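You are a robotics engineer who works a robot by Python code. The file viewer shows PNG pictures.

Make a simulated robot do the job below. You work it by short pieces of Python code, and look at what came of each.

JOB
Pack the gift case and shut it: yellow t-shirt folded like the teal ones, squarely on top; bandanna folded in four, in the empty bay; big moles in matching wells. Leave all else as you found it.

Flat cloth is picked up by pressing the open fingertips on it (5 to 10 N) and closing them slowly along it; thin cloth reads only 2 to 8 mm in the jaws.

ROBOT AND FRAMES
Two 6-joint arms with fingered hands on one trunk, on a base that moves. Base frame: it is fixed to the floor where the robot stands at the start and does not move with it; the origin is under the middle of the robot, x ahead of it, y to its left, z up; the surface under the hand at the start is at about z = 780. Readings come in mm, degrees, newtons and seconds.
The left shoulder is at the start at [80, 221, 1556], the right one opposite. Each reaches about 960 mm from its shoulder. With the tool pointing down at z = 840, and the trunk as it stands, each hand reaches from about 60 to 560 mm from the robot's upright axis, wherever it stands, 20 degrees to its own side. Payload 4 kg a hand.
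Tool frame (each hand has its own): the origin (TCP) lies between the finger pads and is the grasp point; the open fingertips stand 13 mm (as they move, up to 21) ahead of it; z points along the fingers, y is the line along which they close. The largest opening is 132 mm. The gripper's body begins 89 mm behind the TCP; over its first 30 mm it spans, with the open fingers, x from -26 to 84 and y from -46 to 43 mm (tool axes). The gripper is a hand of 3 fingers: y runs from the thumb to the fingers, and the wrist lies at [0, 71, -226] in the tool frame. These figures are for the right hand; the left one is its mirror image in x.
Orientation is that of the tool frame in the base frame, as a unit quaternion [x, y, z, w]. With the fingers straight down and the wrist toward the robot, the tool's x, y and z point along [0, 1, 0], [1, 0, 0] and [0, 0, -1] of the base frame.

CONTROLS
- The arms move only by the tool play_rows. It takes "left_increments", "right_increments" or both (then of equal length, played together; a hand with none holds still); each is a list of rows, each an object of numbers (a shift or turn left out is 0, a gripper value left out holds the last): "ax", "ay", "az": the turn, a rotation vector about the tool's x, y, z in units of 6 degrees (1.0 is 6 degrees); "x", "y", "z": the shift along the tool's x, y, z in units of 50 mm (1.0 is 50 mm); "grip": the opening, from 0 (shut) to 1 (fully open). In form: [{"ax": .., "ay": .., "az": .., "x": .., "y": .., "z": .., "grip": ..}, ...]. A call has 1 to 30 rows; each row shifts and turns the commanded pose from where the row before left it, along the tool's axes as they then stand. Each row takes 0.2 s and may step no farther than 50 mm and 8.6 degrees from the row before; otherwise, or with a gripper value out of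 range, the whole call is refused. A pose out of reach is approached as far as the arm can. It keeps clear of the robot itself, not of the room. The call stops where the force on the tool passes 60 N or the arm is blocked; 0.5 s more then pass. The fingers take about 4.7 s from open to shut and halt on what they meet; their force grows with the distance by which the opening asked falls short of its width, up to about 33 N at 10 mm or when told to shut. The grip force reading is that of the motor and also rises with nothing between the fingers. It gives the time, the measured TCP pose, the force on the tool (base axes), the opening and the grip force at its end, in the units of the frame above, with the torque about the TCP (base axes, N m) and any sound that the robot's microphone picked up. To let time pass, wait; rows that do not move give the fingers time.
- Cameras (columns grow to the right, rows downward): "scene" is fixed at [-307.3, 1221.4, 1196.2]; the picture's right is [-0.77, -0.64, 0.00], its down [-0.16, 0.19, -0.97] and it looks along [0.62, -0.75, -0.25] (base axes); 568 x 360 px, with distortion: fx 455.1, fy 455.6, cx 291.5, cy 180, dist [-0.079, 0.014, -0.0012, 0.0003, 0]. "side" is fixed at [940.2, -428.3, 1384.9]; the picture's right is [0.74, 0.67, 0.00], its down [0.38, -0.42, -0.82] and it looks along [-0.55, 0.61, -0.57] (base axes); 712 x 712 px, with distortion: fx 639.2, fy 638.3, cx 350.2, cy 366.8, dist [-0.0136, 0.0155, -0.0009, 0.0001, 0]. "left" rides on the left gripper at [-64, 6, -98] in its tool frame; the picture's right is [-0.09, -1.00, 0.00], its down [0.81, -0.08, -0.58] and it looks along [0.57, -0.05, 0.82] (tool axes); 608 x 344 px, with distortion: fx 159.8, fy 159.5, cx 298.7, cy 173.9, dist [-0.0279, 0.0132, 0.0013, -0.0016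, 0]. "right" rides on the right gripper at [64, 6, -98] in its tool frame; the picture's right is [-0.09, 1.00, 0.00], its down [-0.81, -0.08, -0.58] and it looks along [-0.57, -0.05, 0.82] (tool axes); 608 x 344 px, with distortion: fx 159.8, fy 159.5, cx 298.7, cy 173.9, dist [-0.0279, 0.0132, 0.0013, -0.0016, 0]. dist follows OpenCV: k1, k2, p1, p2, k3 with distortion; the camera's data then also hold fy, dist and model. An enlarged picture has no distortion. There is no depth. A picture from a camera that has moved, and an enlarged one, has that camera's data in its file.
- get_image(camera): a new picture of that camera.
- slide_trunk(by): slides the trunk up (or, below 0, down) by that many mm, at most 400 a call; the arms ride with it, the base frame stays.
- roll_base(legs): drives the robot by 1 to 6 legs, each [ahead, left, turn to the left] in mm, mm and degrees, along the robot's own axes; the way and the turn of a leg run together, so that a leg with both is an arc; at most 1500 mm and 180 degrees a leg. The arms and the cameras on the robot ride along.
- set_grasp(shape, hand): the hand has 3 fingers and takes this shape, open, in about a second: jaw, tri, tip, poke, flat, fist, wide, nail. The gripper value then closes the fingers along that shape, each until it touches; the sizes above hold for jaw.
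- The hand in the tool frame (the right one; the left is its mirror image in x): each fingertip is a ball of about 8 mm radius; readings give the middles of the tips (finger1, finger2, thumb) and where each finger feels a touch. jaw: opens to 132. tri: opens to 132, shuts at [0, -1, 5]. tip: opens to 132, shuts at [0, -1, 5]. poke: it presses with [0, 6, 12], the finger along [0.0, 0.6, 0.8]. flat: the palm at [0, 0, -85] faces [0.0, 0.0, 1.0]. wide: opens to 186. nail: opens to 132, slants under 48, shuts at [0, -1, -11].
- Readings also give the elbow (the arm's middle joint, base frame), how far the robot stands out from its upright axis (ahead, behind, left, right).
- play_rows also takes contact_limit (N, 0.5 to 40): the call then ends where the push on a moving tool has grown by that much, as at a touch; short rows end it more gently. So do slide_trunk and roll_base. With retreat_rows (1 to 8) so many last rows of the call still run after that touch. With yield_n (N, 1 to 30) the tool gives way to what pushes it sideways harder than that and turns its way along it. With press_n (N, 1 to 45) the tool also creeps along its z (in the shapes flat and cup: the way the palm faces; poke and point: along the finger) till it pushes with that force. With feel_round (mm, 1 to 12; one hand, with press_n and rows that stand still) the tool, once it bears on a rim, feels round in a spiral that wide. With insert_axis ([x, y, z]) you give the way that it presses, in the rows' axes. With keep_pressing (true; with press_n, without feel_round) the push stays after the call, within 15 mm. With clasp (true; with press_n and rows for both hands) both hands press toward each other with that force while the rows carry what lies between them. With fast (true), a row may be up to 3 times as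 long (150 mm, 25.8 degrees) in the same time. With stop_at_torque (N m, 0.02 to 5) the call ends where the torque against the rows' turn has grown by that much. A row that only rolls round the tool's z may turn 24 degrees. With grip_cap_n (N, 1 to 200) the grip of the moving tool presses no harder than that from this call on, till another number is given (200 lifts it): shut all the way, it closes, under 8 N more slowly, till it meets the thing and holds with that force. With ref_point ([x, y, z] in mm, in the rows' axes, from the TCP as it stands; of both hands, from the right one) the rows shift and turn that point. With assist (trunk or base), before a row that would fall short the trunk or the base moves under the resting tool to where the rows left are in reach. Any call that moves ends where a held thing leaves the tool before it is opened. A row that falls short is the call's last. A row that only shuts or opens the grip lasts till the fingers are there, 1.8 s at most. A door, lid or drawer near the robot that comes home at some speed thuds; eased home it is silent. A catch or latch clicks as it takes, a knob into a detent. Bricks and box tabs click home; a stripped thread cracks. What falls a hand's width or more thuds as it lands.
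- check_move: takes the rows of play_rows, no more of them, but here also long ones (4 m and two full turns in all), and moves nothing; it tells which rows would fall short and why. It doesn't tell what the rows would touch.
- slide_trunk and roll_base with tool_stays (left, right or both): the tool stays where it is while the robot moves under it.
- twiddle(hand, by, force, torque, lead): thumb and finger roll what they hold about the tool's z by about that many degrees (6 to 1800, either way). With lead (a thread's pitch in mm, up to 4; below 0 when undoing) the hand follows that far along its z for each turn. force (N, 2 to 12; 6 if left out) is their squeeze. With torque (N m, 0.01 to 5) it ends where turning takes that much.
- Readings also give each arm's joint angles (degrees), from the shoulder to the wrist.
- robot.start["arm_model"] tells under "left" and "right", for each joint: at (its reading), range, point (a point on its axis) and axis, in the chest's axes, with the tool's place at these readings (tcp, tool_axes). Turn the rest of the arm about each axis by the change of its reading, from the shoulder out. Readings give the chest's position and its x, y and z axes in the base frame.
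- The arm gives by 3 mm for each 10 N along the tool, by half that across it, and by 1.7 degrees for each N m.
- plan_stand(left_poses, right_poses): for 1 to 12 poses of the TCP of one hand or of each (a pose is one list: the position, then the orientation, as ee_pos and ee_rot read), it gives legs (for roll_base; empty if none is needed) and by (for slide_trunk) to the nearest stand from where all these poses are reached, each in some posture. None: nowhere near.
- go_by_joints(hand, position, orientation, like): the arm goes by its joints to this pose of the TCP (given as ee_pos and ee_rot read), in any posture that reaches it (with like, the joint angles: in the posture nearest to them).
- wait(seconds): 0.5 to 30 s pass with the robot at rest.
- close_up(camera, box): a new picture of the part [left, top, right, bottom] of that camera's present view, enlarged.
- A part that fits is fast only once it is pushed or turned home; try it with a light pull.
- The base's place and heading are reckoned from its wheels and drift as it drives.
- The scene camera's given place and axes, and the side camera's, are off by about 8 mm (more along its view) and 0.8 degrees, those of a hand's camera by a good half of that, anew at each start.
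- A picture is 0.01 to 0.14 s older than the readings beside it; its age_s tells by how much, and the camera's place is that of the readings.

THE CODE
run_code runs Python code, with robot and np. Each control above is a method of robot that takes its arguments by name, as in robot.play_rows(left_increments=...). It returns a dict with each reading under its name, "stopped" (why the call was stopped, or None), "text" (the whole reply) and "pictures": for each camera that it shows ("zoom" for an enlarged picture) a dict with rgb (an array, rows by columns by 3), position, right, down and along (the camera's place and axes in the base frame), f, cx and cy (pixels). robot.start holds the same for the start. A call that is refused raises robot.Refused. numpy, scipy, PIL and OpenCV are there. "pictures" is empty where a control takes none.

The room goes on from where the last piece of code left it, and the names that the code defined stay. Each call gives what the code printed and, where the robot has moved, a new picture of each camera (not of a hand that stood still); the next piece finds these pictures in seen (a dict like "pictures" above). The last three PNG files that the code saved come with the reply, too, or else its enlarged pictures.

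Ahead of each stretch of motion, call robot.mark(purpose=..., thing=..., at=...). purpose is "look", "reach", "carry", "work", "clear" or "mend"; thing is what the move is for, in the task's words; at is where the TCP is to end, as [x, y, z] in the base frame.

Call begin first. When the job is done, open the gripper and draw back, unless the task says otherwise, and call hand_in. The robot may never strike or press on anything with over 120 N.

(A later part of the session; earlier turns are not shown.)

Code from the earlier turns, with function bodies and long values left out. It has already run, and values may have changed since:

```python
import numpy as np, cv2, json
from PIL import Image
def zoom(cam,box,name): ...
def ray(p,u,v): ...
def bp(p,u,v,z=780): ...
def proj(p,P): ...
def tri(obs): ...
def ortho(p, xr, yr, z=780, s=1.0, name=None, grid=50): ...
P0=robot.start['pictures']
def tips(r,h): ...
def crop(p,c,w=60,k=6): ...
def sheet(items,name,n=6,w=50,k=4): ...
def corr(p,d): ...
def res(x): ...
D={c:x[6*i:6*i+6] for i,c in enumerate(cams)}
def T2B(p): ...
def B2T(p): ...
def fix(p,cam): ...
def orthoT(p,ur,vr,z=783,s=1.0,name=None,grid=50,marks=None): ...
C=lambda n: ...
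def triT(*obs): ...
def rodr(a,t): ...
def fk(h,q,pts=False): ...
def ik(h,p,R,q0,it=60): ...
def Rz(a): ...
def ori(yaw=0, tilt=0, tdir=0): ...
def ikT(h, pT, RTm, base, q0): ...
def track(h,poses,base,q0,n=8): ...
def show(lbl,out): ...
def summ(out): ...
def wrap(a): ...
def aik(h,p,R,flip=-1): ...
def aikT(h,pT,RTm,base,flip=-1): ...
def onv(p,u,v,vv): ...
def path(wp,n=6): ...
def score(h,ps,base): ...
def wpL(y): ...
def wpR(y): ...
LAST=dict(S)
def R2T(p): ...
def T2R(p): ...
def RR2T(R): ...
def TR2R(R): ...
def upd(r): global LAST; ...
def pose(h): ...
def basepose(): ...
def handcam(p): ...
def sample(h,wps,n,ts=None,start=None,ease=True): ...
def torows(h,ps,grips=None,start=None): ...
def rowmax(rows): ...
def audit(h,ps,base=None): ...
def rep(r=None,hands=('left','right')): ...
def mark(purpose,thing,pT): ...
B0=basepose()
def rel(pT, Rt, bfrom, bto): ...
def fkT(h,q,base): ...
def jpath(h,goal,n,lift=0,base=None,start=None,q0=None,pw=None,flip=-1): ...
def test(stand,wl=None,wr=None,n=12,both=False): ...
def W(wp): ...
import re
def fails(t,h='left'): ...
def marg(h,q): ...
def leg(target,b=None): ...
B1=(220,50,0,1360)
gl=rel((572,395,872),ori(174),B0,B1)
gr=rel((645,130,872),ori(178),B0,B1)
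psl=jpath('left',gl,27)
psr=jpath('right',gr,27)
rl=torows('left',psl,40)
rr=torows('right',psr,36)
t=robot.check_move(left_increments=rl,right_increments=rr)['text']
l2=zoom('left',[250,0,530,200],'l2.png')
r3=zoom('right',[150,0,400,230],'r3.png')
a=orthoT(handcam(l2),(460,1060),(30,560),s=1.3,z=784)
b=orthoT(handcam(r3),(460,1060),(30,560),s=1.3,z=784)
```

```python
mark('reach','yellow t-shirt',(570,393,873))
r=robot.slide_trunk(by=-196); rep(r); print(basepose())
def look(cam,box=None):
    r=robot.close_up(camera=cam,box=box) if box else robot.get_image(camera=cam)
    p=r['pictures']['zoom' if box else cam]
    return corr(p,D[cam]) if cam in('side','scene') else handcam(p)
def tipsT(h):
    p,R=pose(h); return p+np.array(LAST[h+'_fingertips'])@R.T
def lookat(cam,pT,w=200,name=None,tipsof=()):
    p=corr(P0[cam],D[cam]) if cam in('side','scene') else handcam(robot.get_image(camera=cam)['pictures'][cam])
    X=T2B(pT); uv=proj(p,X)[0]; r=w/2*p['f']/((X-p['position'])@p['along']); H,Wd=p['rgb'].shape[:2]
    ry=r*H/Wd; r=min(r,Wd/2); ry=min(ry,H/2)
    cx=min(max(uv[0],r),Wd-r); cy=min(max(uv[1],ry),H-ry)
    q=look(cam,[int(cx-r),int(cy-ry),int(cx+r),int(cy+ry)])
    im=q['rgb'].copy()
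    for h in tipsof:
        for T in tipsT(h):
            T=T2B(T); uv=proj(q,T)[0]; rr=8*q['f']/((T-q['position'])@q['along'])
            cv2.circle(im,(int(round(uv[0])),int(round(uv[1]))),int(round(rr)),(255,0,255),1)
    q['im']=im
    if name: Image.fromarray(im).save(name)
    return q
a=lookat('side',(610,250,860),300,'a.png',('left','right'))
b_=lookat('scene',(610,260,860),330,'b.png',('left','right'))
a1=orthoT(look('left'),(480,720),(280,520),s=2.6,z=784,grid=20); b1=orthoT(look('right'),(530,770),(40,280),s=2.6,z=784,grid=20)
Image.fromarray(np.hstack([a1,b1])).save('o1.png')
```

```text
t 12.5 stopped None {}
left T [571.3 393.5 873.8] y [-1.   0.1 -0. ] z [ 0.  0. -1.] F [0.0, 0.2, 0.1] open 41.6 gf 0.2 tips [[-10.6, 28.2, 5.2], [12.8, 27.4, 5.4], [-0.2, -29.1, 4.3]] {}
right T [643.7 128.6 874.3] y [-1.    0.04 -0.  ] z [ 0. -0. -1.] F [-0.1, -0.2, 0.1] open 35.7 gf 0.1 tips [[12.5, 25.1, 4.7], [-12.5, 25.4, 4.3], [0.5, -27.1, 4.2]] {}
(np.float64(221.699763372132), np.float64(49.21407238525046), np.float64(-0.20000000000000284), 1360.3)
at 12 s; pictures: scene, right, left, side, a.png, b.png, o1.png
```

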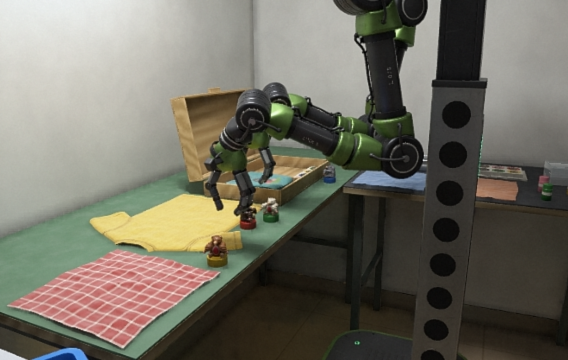

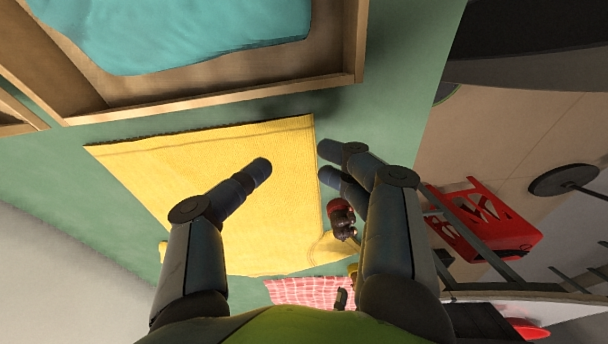

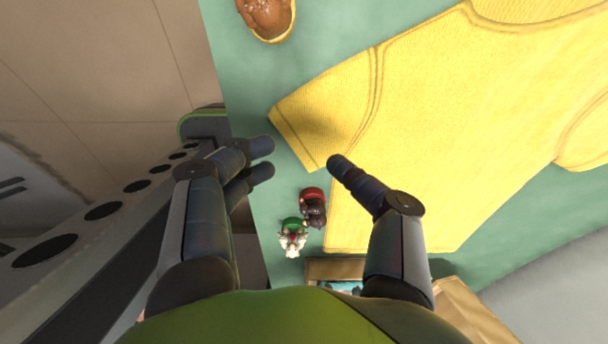

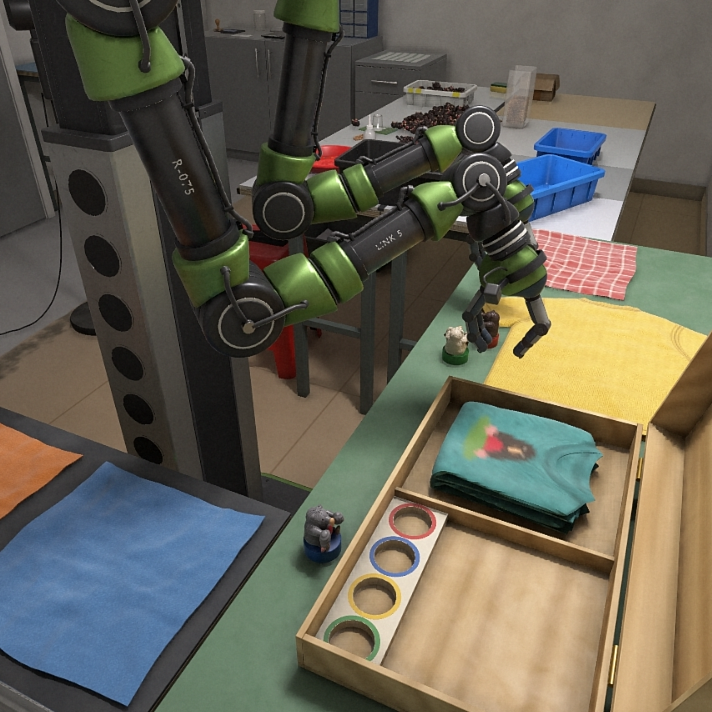

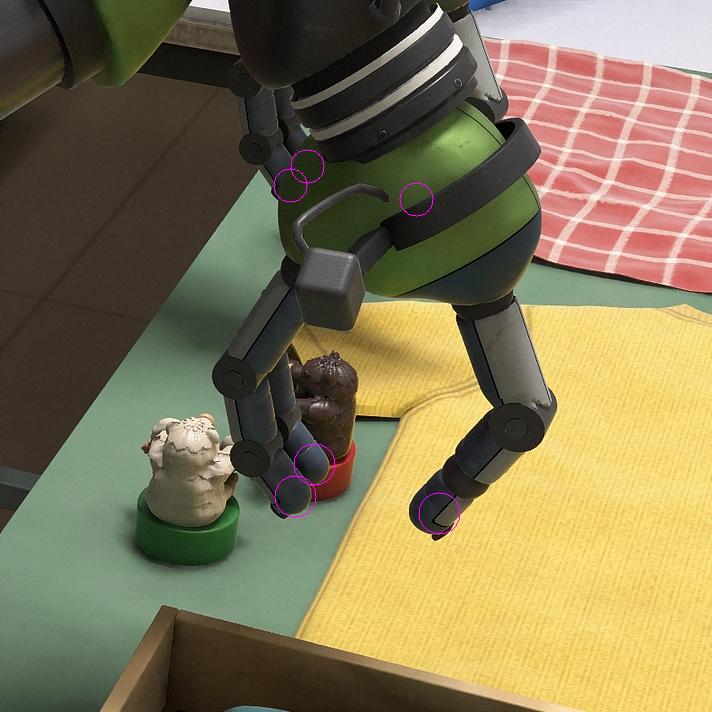

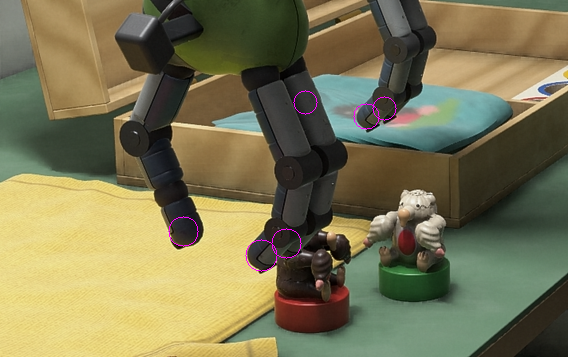

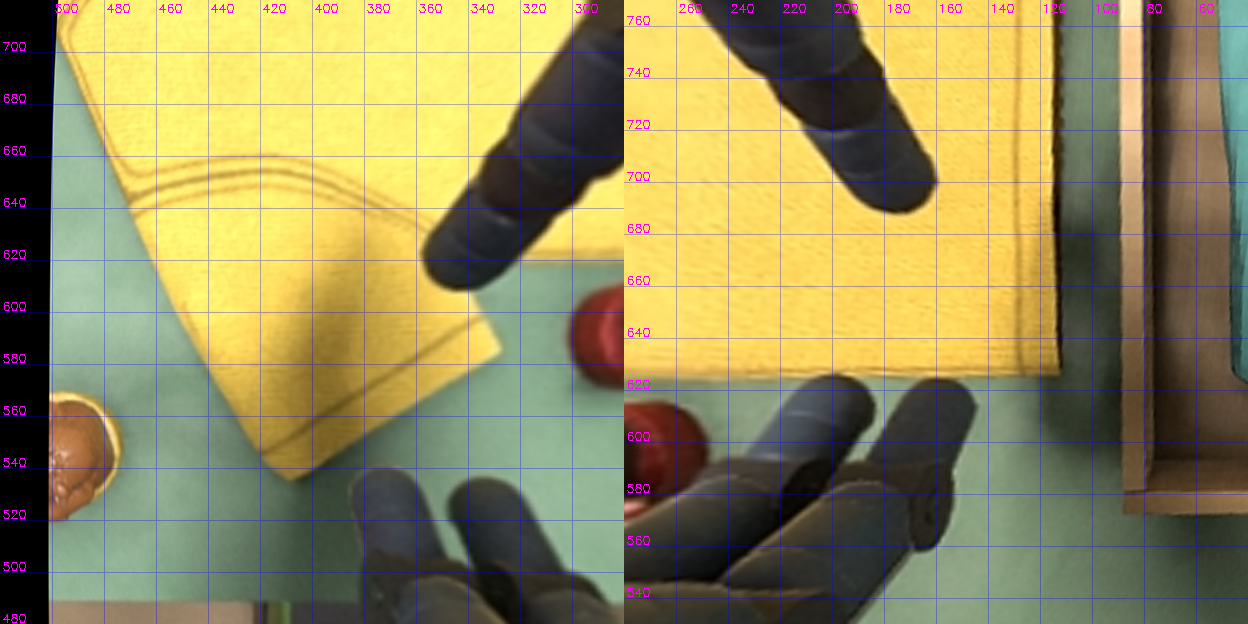

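```python
def play(L=None,R_=None,gl=None,gr=None,check=True,**kw):
    a={}
    if L is not None: a['left_increments']=torows('left',L,gl)
    if R_ is not None: a['right_increments']=torows('right',R_,gr)
    for k,v in a.items():
        m=rowmax(v); assert m[0]<50 and m[1]<8.6,(k,m)
    if check:
        t=robot.check_move(**a)['text']
        if not t.startswith('every'): print(t); raise RuntimeError('falls short')
    r=robot.play_rows(**a,**kw); rep(r,[k.split('_')[0] for k in a])
    extra=[l for l in r['text'].split('\n') if not re.match(r'^(t:|left_|right_|trunk|robot x|stands|chest|at )',l)]
    if extra: print(extra)
    return r
mark('reach','yellow t-shirt',(574,400,797))
L=sample('left',[((574,400,830),ori(174)),((574,400,801),ori(174))],7,ts=[.55,1]); R_=sample('right',[((642,138,830),ori(178)),((642,138,801),ori(178))],7,ts=[.55,1])
play(L,R_)
still=lambda n,**k:[dict(x=0,**k) for _ in range(n)]
mark('work','yellow t-shirt',(574,400,796))
r=robot.play_rows(left_increments=still(5),right_increments=still(5),press_n=7); rep(r); print(r['text'])
```

```text
t 15.1 stopped None {}
left T [574.7 399.3 800.3] y [-1.   0.1 -0. ] z [ 0.  0. -1.] F [0.1, -0.2, 0.2] open 41.6 gf 0.0 tips [[-10.6, 28.2, 5.2], [12.8, 27.4, 5.4], [-0.2, -29.1, 4.3]] {}
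right T [642.5 137.3 800.1] y [-1.    0.04 -0.  ] z [ 0. -0. -1.] F [-0.2, 0.4, -0.1] open 35.7 gf 0.1 tips [[12.5, 25.1, 4.7], [-12.5, 25.4, 4.3], [0.5, -27.1, 4.2]] {}
["left joints allow a turn about the tool's z of: [70.0, -20.0]", "right joints allow a turn about the tool's z of: [60.0, -30.0]"]
t 16.5 stopped None {}
left T [574.3 399.5 795.6] y [-1.   0.1 -0. ] z [ 0.  0. -1.] F [0.3, 0.2, 8.3] open 40.6 gf 0.2 tips [[-12.2, 26.9, 4.7], [12.3, 27.0, 4.0], [0.3, -29.4, 3.4]] {}
right T [642.6 137.4 795. ] y [-1.    0.04 -0.01] z [ 0.01 -0.   -1.  ] F [-0.6, -1.4, 7.8] open 36.0 gf 0.0 tips [[11.9, 25.7, 5.4], [-11.2, 26.4, 5.2], [0.0, -26.0, 4.1]] {}
t: 16.5
left_ee_pos: [436.2, 546.9, 795.6]
left_ee_rot: [0.771, -0.637, -0.001, -0.001]
left_force: [0.3, 0.2, 8.3]
left_mean force: [0.13, 0.09, 4.18]
left_moment: [-0.11, 0.21, 0.0]
left_opening: 40.6
left_grip_force: 0.2
left_shape: jaw
left_fingertips: [[-12.2, 26.9, 4.7], [12.3, 27.0, 4.0], [0.3, -29.4, 3.4]]
left_joint angles: [34.3, -21.1, 0.0, 121.5, 26.0, -69.7, 137.6]
left_elbow: [150.0, 267.0, 997.0]
right_ee_pos: [576.6, 315.3, 795.0]
right_ee_rot: [0.791, -0.612, 0.004, -0.005]
right_force: [-0.6, -1.4, 7.8]
right_mean force: [-0.31, -0.39, 4.13]
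right_moment: [0.04, -0.3, -0.04]
right_opening: 36.0
right_grip_force: 0.0
right_shape: jaw
right_fingertips: [[11.9, 25.7, 5.4], [-11.2, 26.4, 5.2], [0.0, -26.0, 4.1]]
right_joint angles: [-49.5, 4.8, 0.0, 96.6, -31.8, -75.7, -127.5]
right_elbow: [366.0, -17.0, 990.0]
left joints allow a turn about the tool's z of: [70.0, -20.0]
right joints allow a turn about the tool's z of: [70.0, -30.0]
trunk travel left (down, up): [-613.0, 227.0]
robot x, y, heading: [198.4, 110.4, 16.4]
stands out: [490.0, 290.0, 440.0, 320.0]
chest position: [199.2, 109.6, 1360.4]
chest axes: [[0.9586, 0.2846, -0.0002], [-0.2846, 0.9586, -0.0001], [0.0002, 0.0001, 1.0]]
at 17 s; pictures: scene, right, left, side
```

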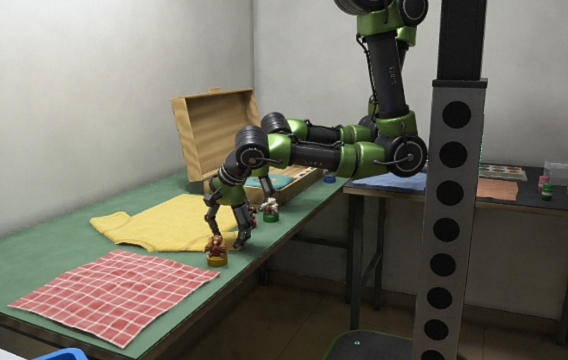

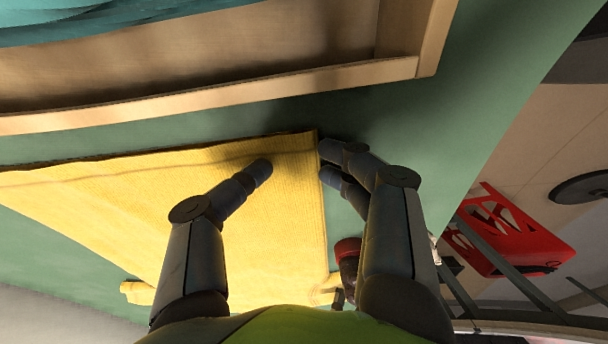

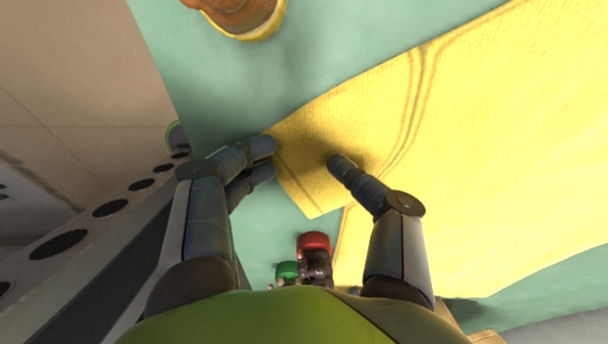

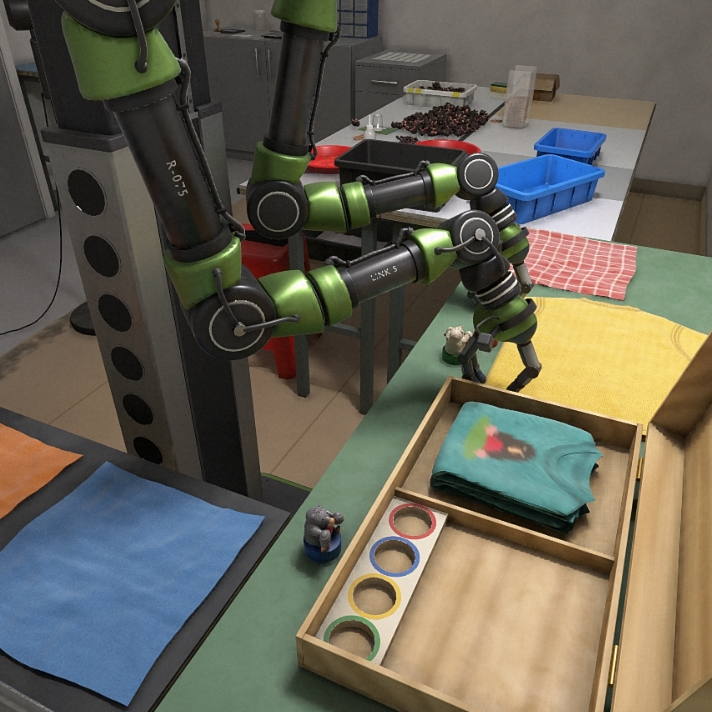

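```python
def closerows(o0,n,keep='thumb',frac=1.0,step=4.0,tail=2):
    rows=[];o=o0
    for i in range(n):
        on=max(0,o-step)
        if on<3: on=0
        sh=(o-on)/2*frac*{'thumb':-1,'fingers':1,None:0}[keep]
        rows.append(dict(y=sh/50,grip=on/132)); o=on
    return rows+[dict(grip=0) for _ in range(tail)]
mark('work','yellow t-shirt',(592,398,796))
r=robot.play_rows(left_increments=closerows(40,10,frac=.9),right_increments=closerows(36,10,frac=.9),press_n=7); rep(r); print([l for l in r['text'].split('\n') if 'touch' in l or 'feel' in l])
a=look('left',[200,90,400,230]); b_=look('right',[200,90,400,230])
Image.fromarray(np.hstack([a['rgb'],b_['rgb']])).save('a.png')
c=lookat('scene',(610,400,800),200,'b.png'); d=lookat('side',(660,150,800),160,'c.png')
```

```text
t 19.3 stopped None {}
left T [591.8 397.3 792.1] y [-1.   0.1 -0. ] z [ 0.  0. -1.] F [-2.4, -0.7, 8.4] open 10.8 gf 33.2 tips [[-12.0, 6.6, 2.3], [12.3, 6.5, 1.8], [0.6, -6.3, -0.4]] {}
right T [657.  137.  791.6] y [-1.    0.04 -0.  ] z [ 0. -0. -1.] F [-2.9, 0.1, 6.6] open 11.5 gf 33.1 tips [[12.8, 8.2, 2.3], [-12.7, 8.0, 2.2], [0.2, -4.2, -0.3]] {'right_touch': [[10.7, 5.1, 11.4], [-12.2, 6.4, 10.4], None]}
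['right_touch: [[10.7, 5.1, 11.4], [-12.2, 6.4, 10.4], -]']
at 19 s; pictures: scene, right, left, side, a.png, b.png, c.png
```

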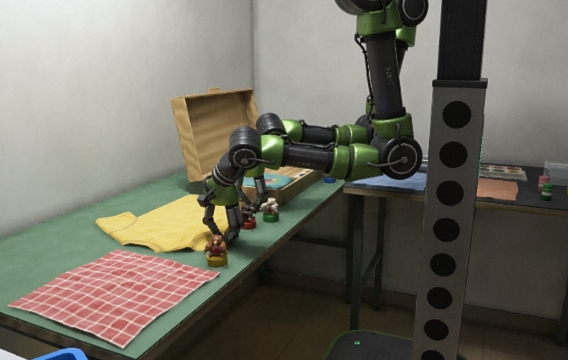

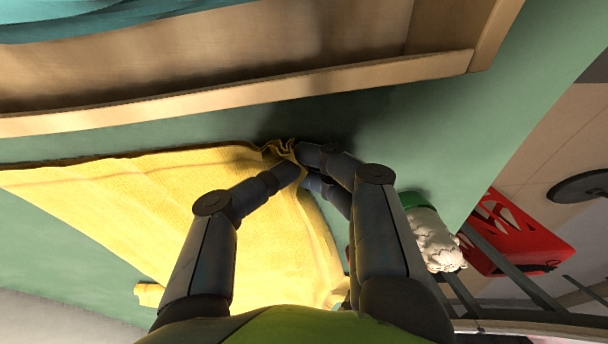

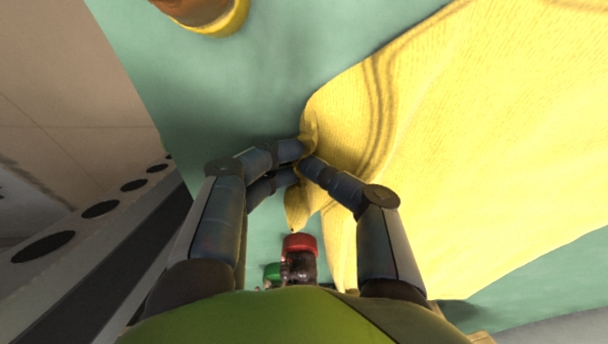

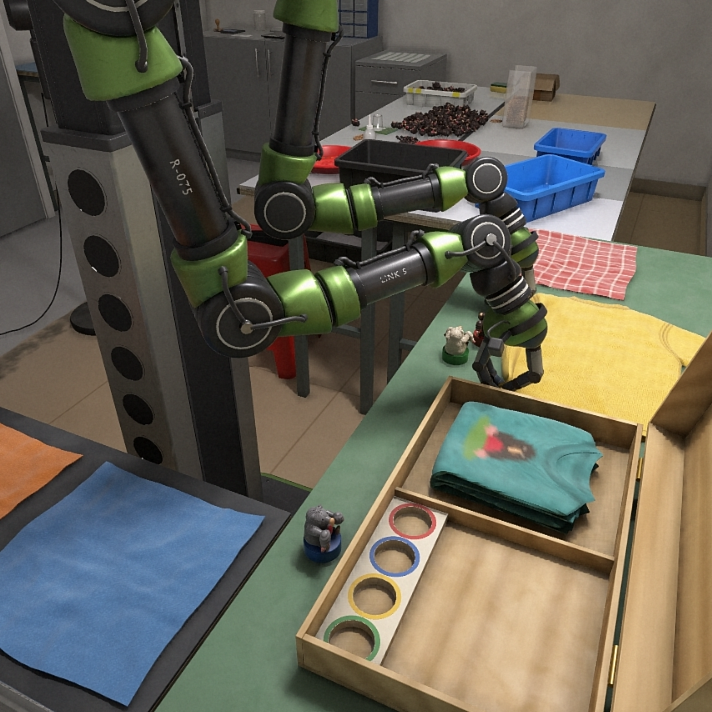

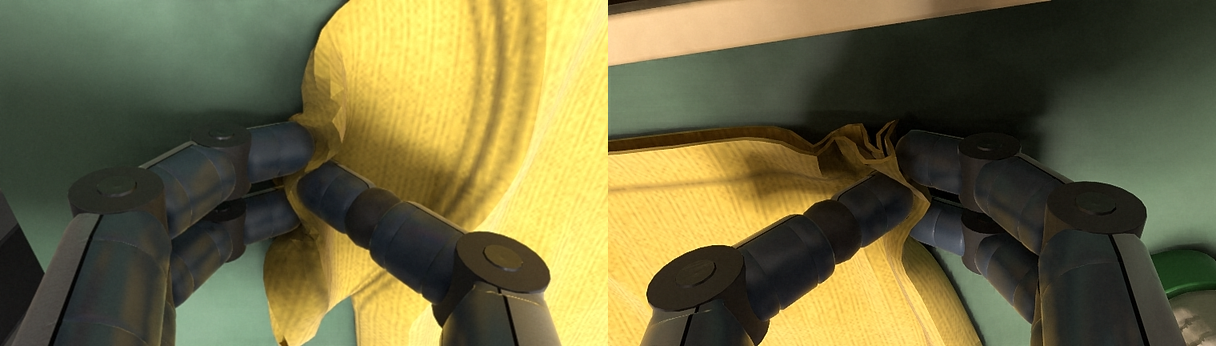

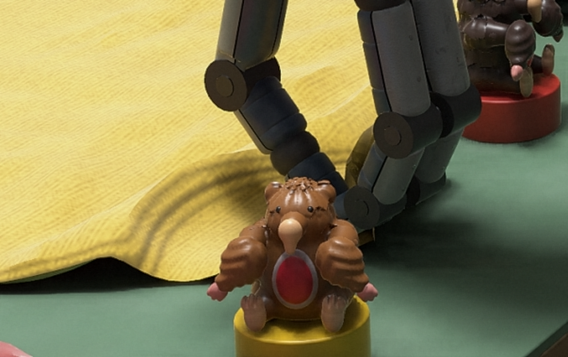

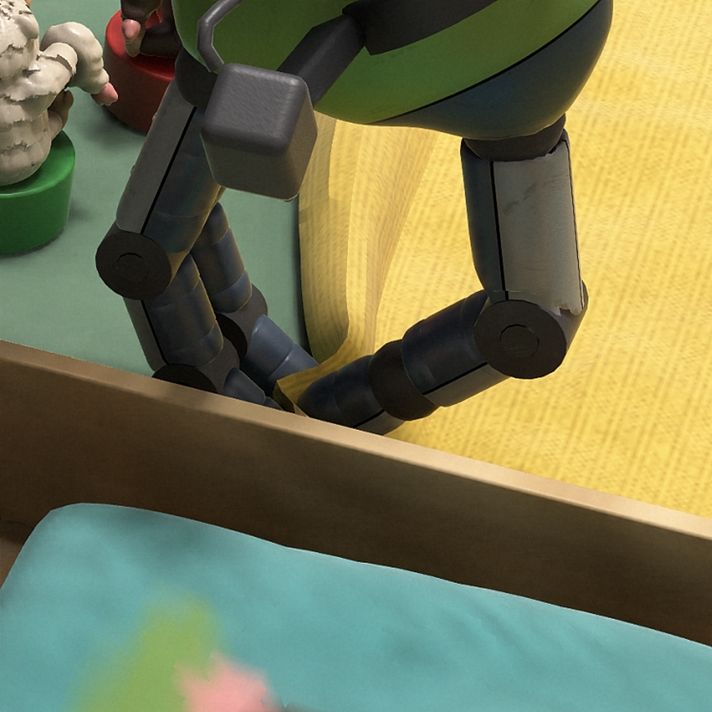

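```python
sA=look('scene',[60,170,300,290])
a=orthoT(sA,(480,1060),(60,560),s=1.3,z=784); b=orthoT(C('s1'),(480,1060),(60,560),s=1.3,z=784)
Image.fromarray(np.hstack([a,b])).save('o1.png')
sB=look('side',[450,260,712,440])
a=orthoT(sB,(480,1060),(60,560),s=1.3,z=784); b=orthoT(look('left'),(480,1060),(60,560),s=1.3,z=784)
Image.fromarray(np.hstack([a,b])).save('o2.png')
```

```text
at 19 s; pictures: o1.png, o2.png
```

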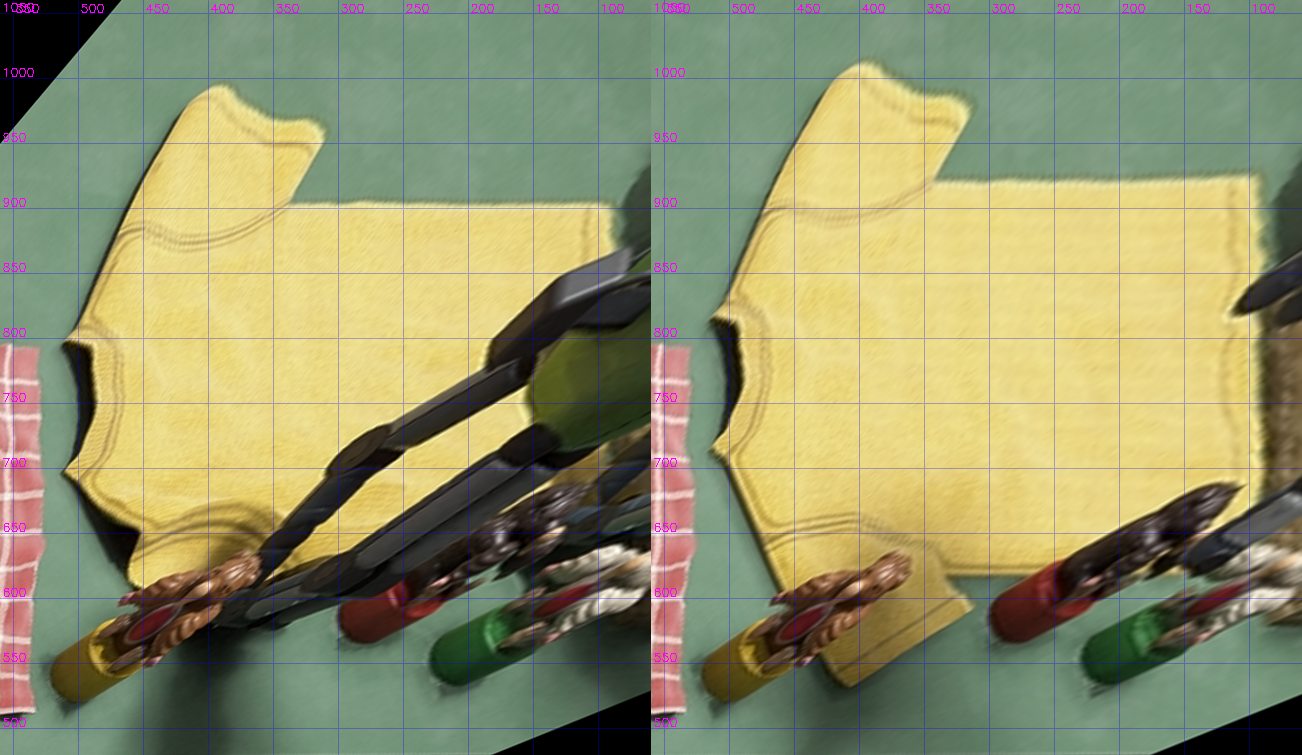

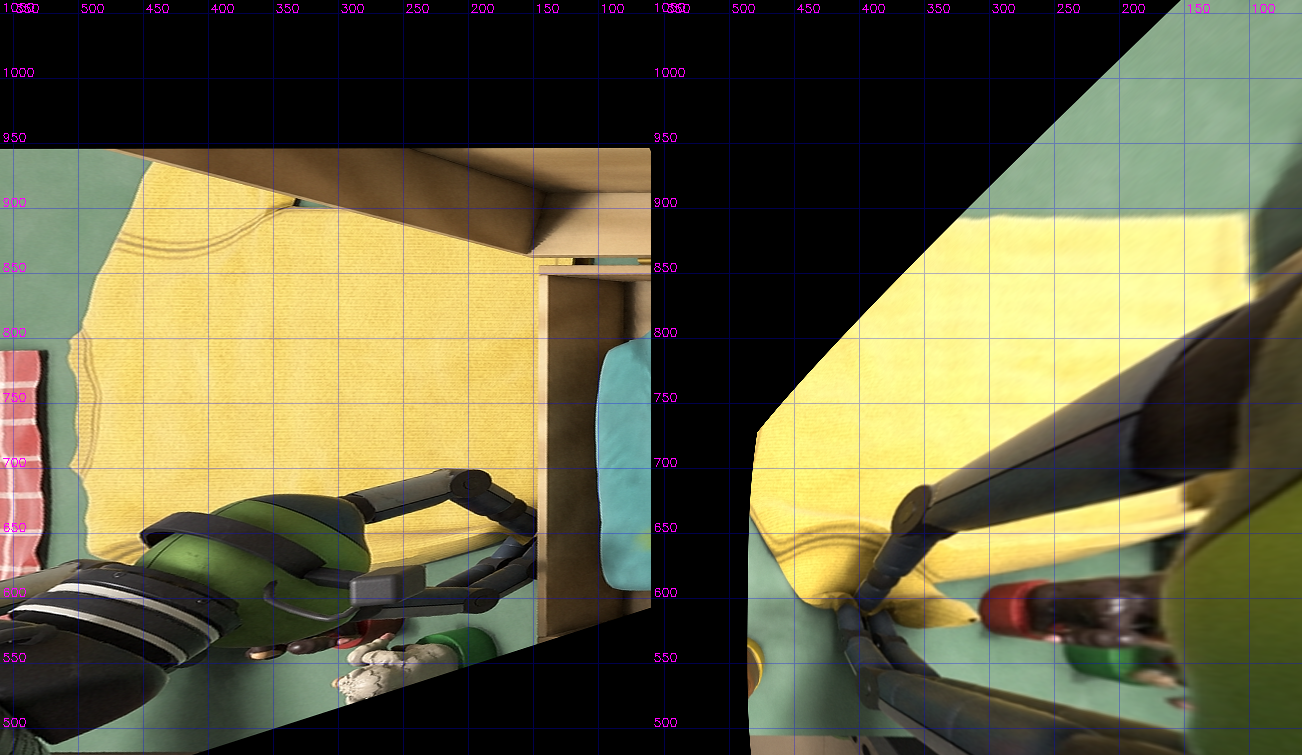

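```python
mark('work','yellow t-shirt',(724,398,812))
L=sample('left',[((603,398,828),ori(174)),((660,398,862),ori(174)),((708,398,838),ori(174)),((724,398,812),ori(174))],16)
R_=sample('right',[((658,137,806),ori(178)),((666,137,822),ori(178)),((677,137,818),ori(178)),((683,137,808),ori(178))],16)
play(L,R_)
a=look('left',[150,40,450,250]); b_=look('right',[150,60,450,270])
Image.fromarray(np.hstack([a['rgb'],b_['rgb']])).save('a.png')
c=lookat('scene',(700,350,800),360,'b.png'); d=lookat('side',(700,250,800),300,'c.png')
```

```text
t 22.9 stopped None {}
left T [724.7 397.7 808.4] y [-0.99  0.11 -0.  ] z [ 0.  0. -1.] F [-0.3, -0.3, 0.5] open 10.5 gf 33.0 tips [[-12.0, 6.6, 2.3], [12.3, 6.5, 1.8], [0.6, -6.3, -0.4]] {}
right T [684.2 137.4 804.5] y [-1.    0.04 -0.  ] z [ 0. -0. -1.] F [-1.4, 0.7, 0.0] open 11.2 gf 33.5 tips [[12.3, 7.9, 2.8], [-12.7, 8.0, 2.2], [0.2, -4.2, -0.3]] {}
["left joints allow a turn about the tool's z of: [80.0, -10.0]", "right joints allow a turn about the tool's z of: [70.0, -30.0]"]
at 23 s; pictures: scene, right, left, side, a.png, b.png, c.png
```

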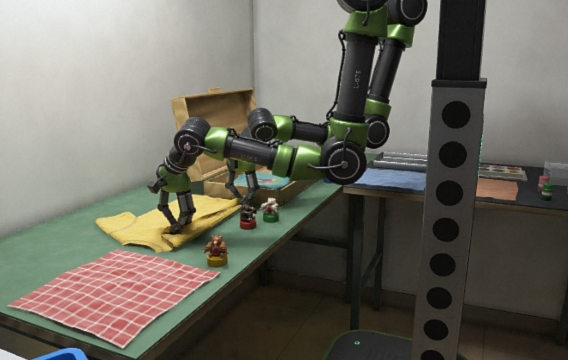

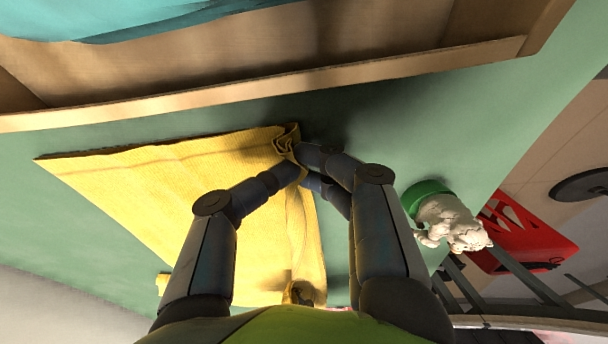

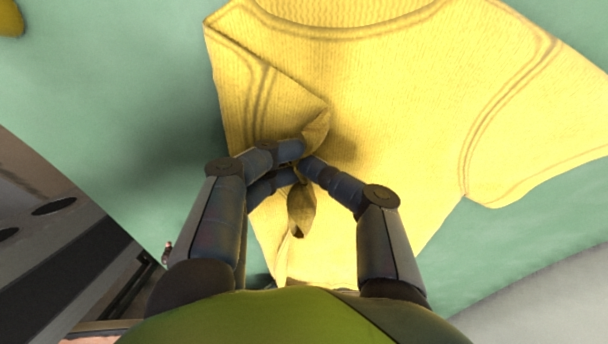

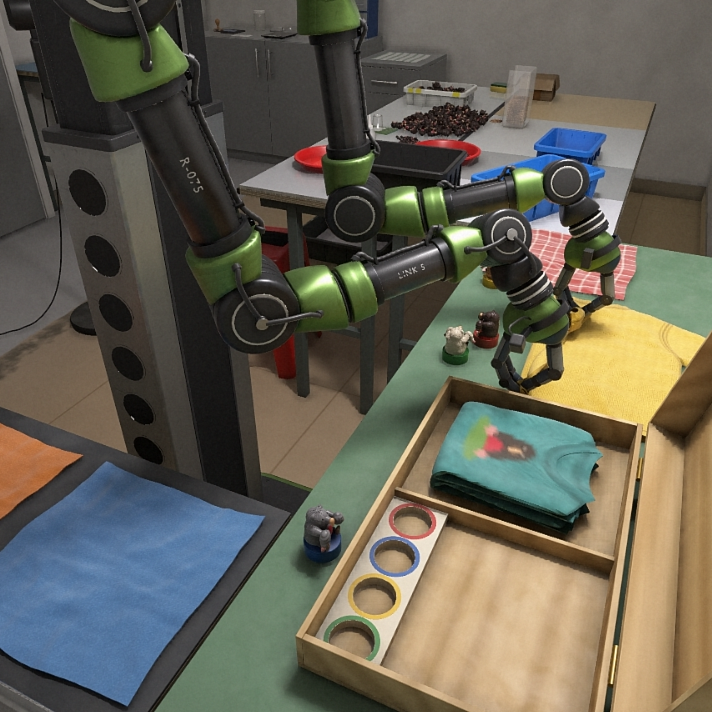

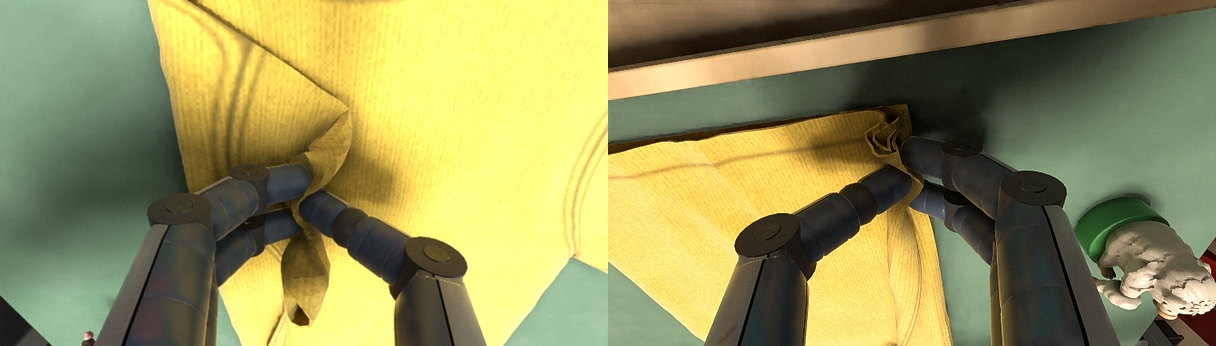

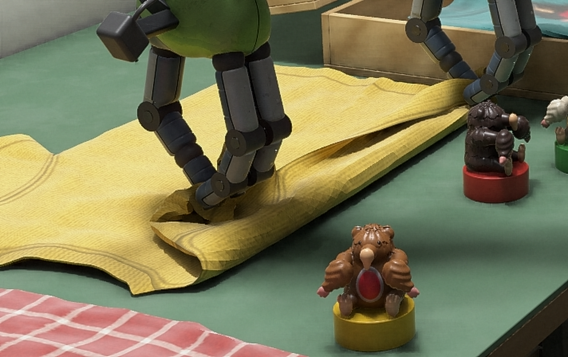

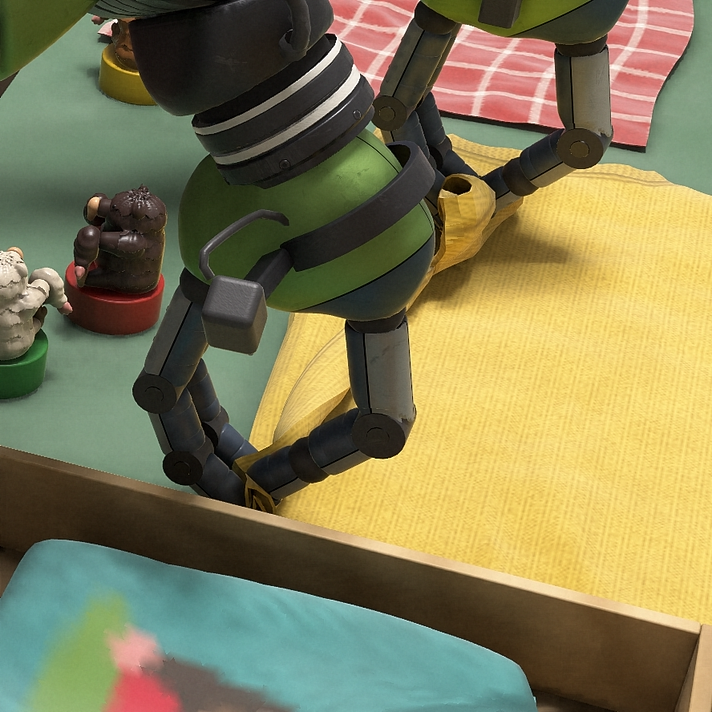

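```python
sA=look('scene',[80,180,280,280])
a=orthoT(sA,(560,1020),(60,560),s=1.4,z=784); b=orthoT(look('left'),(560,1020),(60,560),s=1.4,z=786)
Image.fromarray(np.hstack([a,b])).save('o1.png')
sB=look('side',[450,260,712,440])
a=orthoT(sB,(560,1020),(60,560),s=1.4,z=786); b=orthoT(look('right'),(560,1020),(60,560),s=1.4,z=786)
Image.fromarray(np.hstack([a,b])).save('o2.png')
q=look('right',[240,100,360,200]); Image.fromarray(q['rgb']).save('a.png')
```

```text
at 23 s; pictures: o1.png, o2.png, a.png
```

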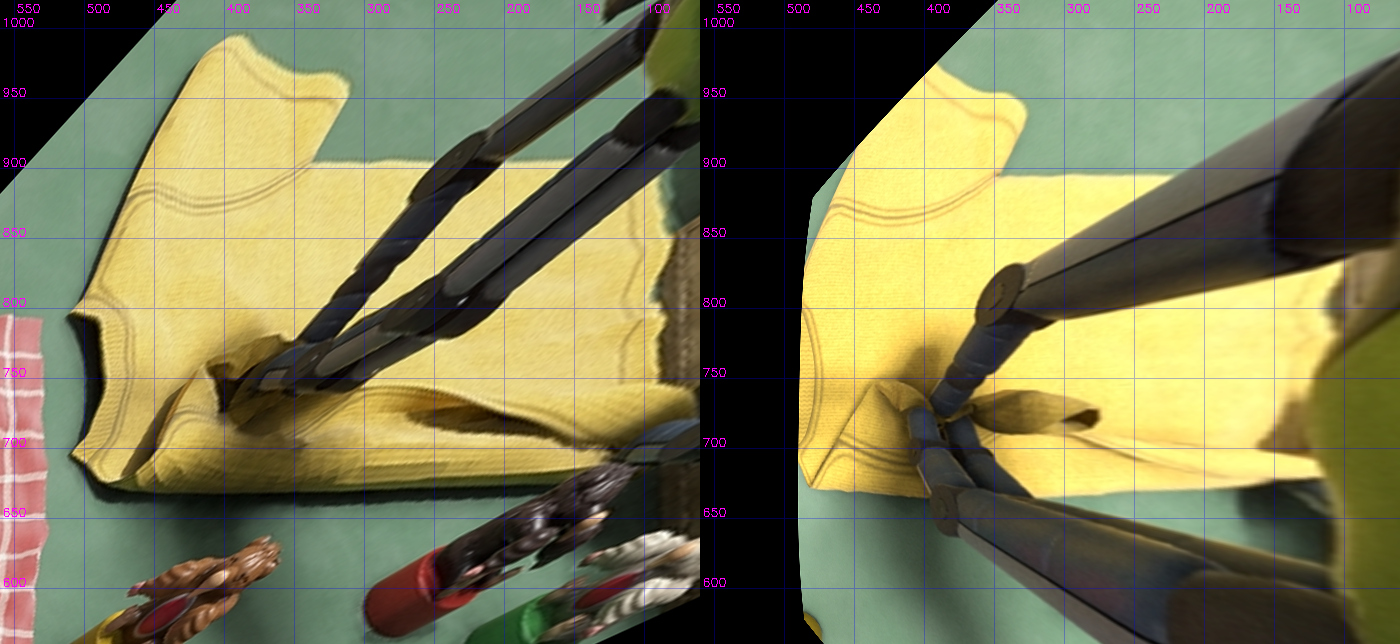

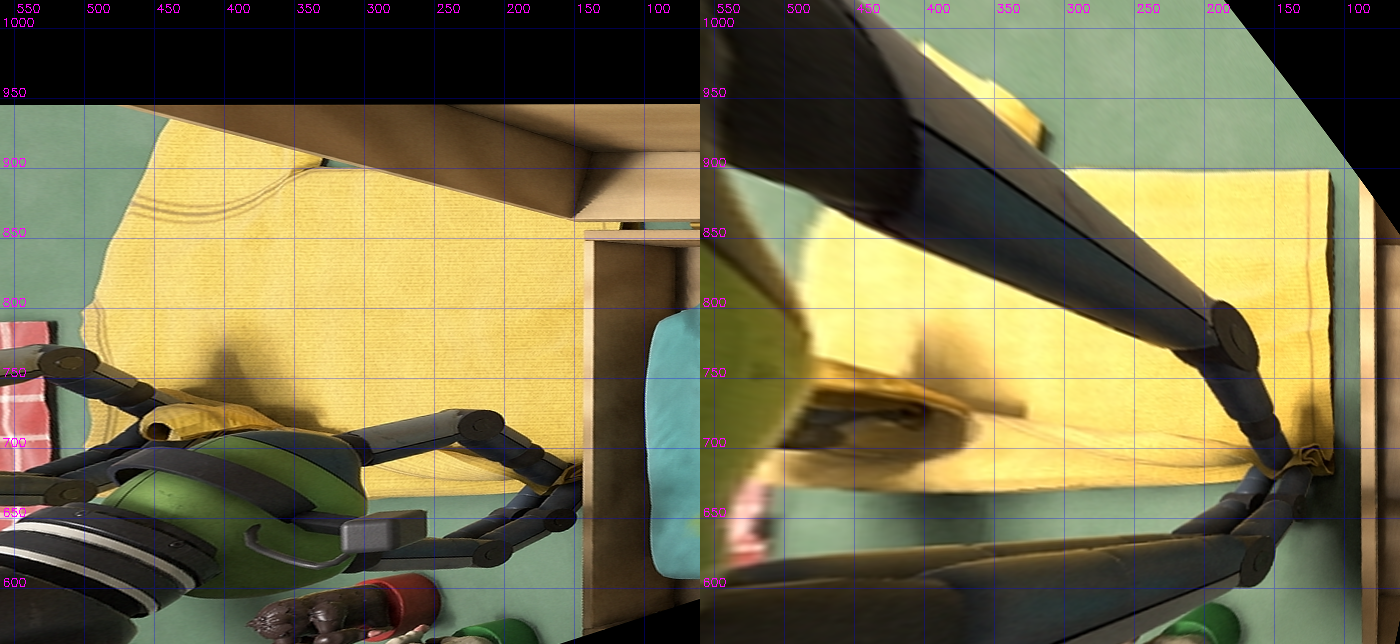

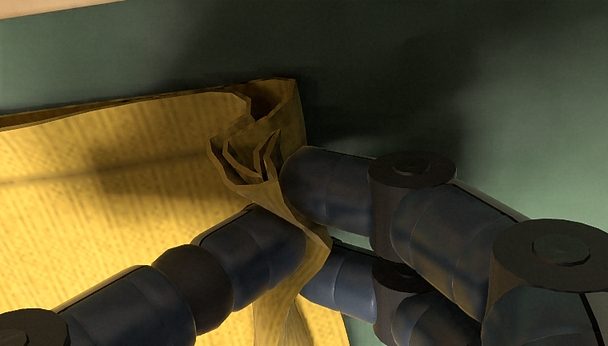

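```python
mark('work','yellow t-shirt',(745,396,808))
gs=[8,14,20,26,32,38,42,42]
sh=[0,2,3.5,3.5,3.5,3.5,3,2]
rows=[dict(y=-s/50,grip=g/132) for g,s in zip(gs,sh)]
r=robot.play_rows(left_increments=rows,right_increments=rows); rep(r)
def views(cs=(700,350,800),ws=360,cd=(700,250,800),wd=300):
    a=look('left',[150,40,450,250]); b_=look('right',[150,60,450,270])
    Image.fromarray(np.hstack([a['rgb'],b_['rgb']])).save('a.png')
    lookat('scene',cs,ws,'b.png'); lookat('side',cd,wd,'c.png')
views()
```

```text
t 24.9 stopped None {}
left T [745.2 395.8 808.2] y [-0.99  0.11 -0.  ] z [ 0.  0. -1.] F [0.0, -0.1, 0.1] open 42.0 gf 0.1 tips [[-11.8, 28.8, 5.2], [11.8, 29.0, 5.3], [-0.3, -31.1, 4.2]] {}
right T [705.1 136.5 804.3] y [-1.    0.04 -0.  ] z [ 0. -0. -1.] F [-0.9, 0.3, -0.1] open 40.6 gf 0.1 tips [[12.2, 29.2, 6.2], [-11.5, 28.7, 4.8], [-0.7, -29.5, 3.5]] {}
at 25 s; pictures: scene, right, left, side, a.png, b.png, c.png
```

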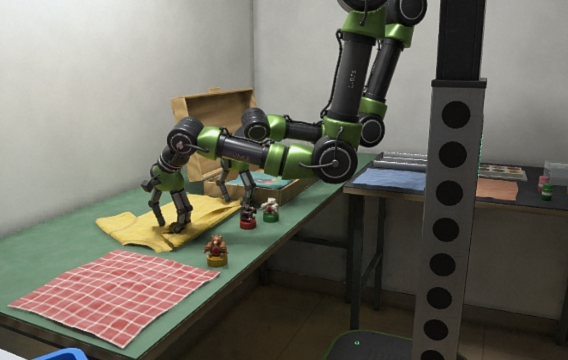

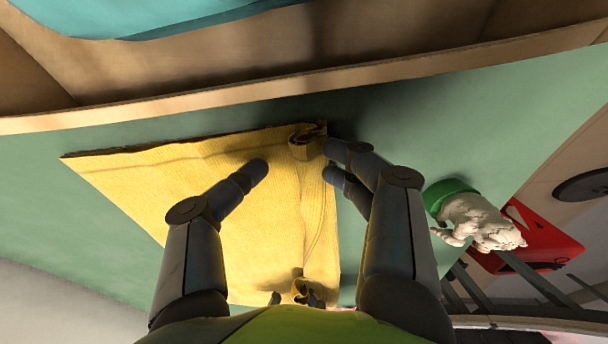

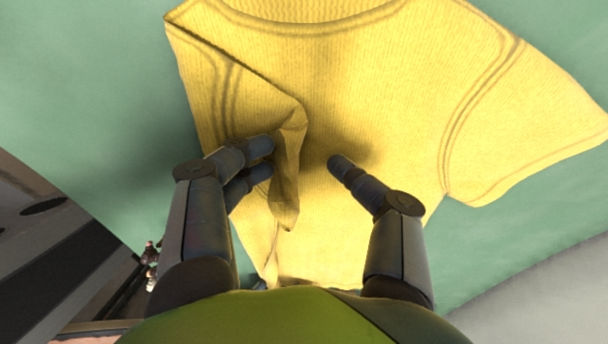

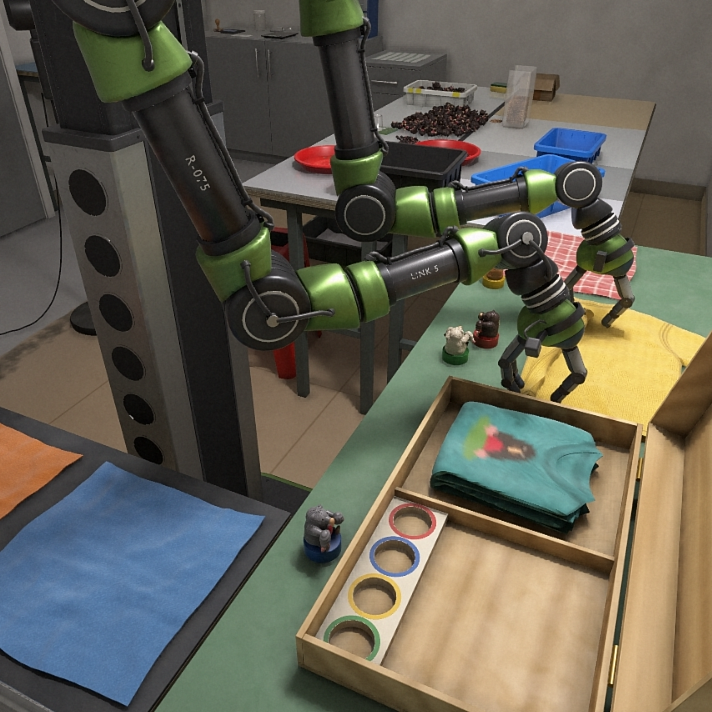

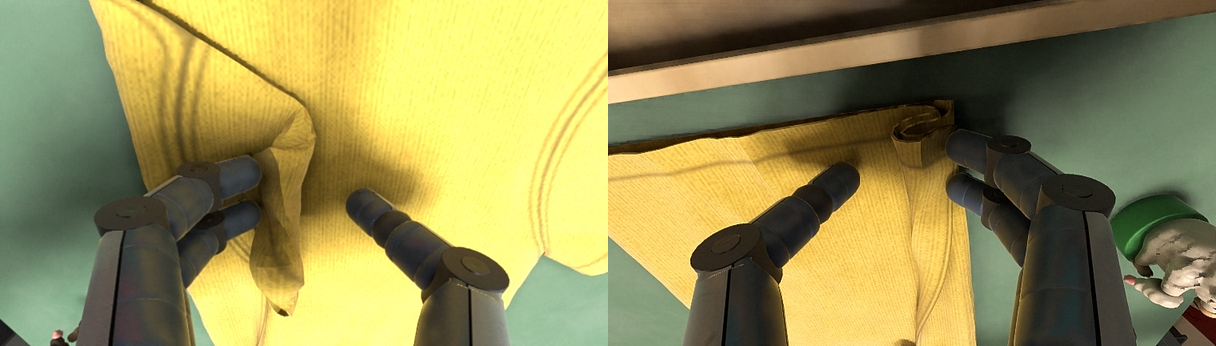

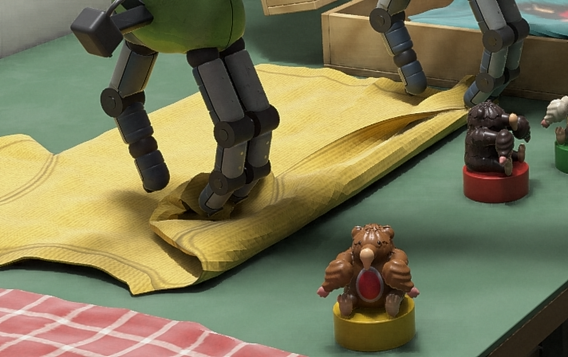

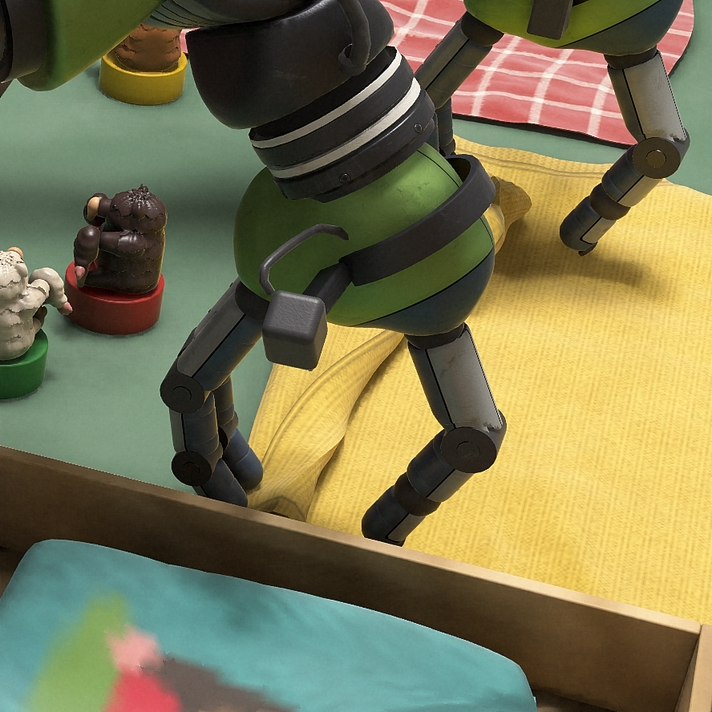

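```python
q=look('right',[255,95,365,185]); q2=look('left',[220,80,360,250]); Image.fromarray(np.hstack([q['rgb'],q2['rgb']])).save('a.png')
lookat('scene',(720,400,800),170,'b.png')
a=orthoT(look('right',[240,90,380,260]),(640,780),(90,250),s=4,z=795,grid=20,marks=tipsT('right'));b=orthoT(look('left',[200,40,380,260]),(660,800),(310,470),s=4,z=800,grid=20,marks=tipsT('left'))
Image.fromarray(np.hstack([b,a])).save('c.png')
```

```text
Traceback (most recent call last):
  File "code31", line 4, in <module>
    a=orthoT(look('right',[240,90,380,260]),(640,780),(90,250),s=4,z=795,grid=20,marks=tipsT('right'));b=orthoT(look('left',[200,40,380,260]),(660,800),(310,470),s=4,z=800,grid=20,marks=tipsT('left'))
  File "code10", line 25, in orthoT
    for m in (marks or []):
              ^^^^^^^^^^^
ValueError: The truth value of an array with more than one element is ambiguous. Use a.any() or a.all()
at 25 s; pictures: a.png, b.png
```

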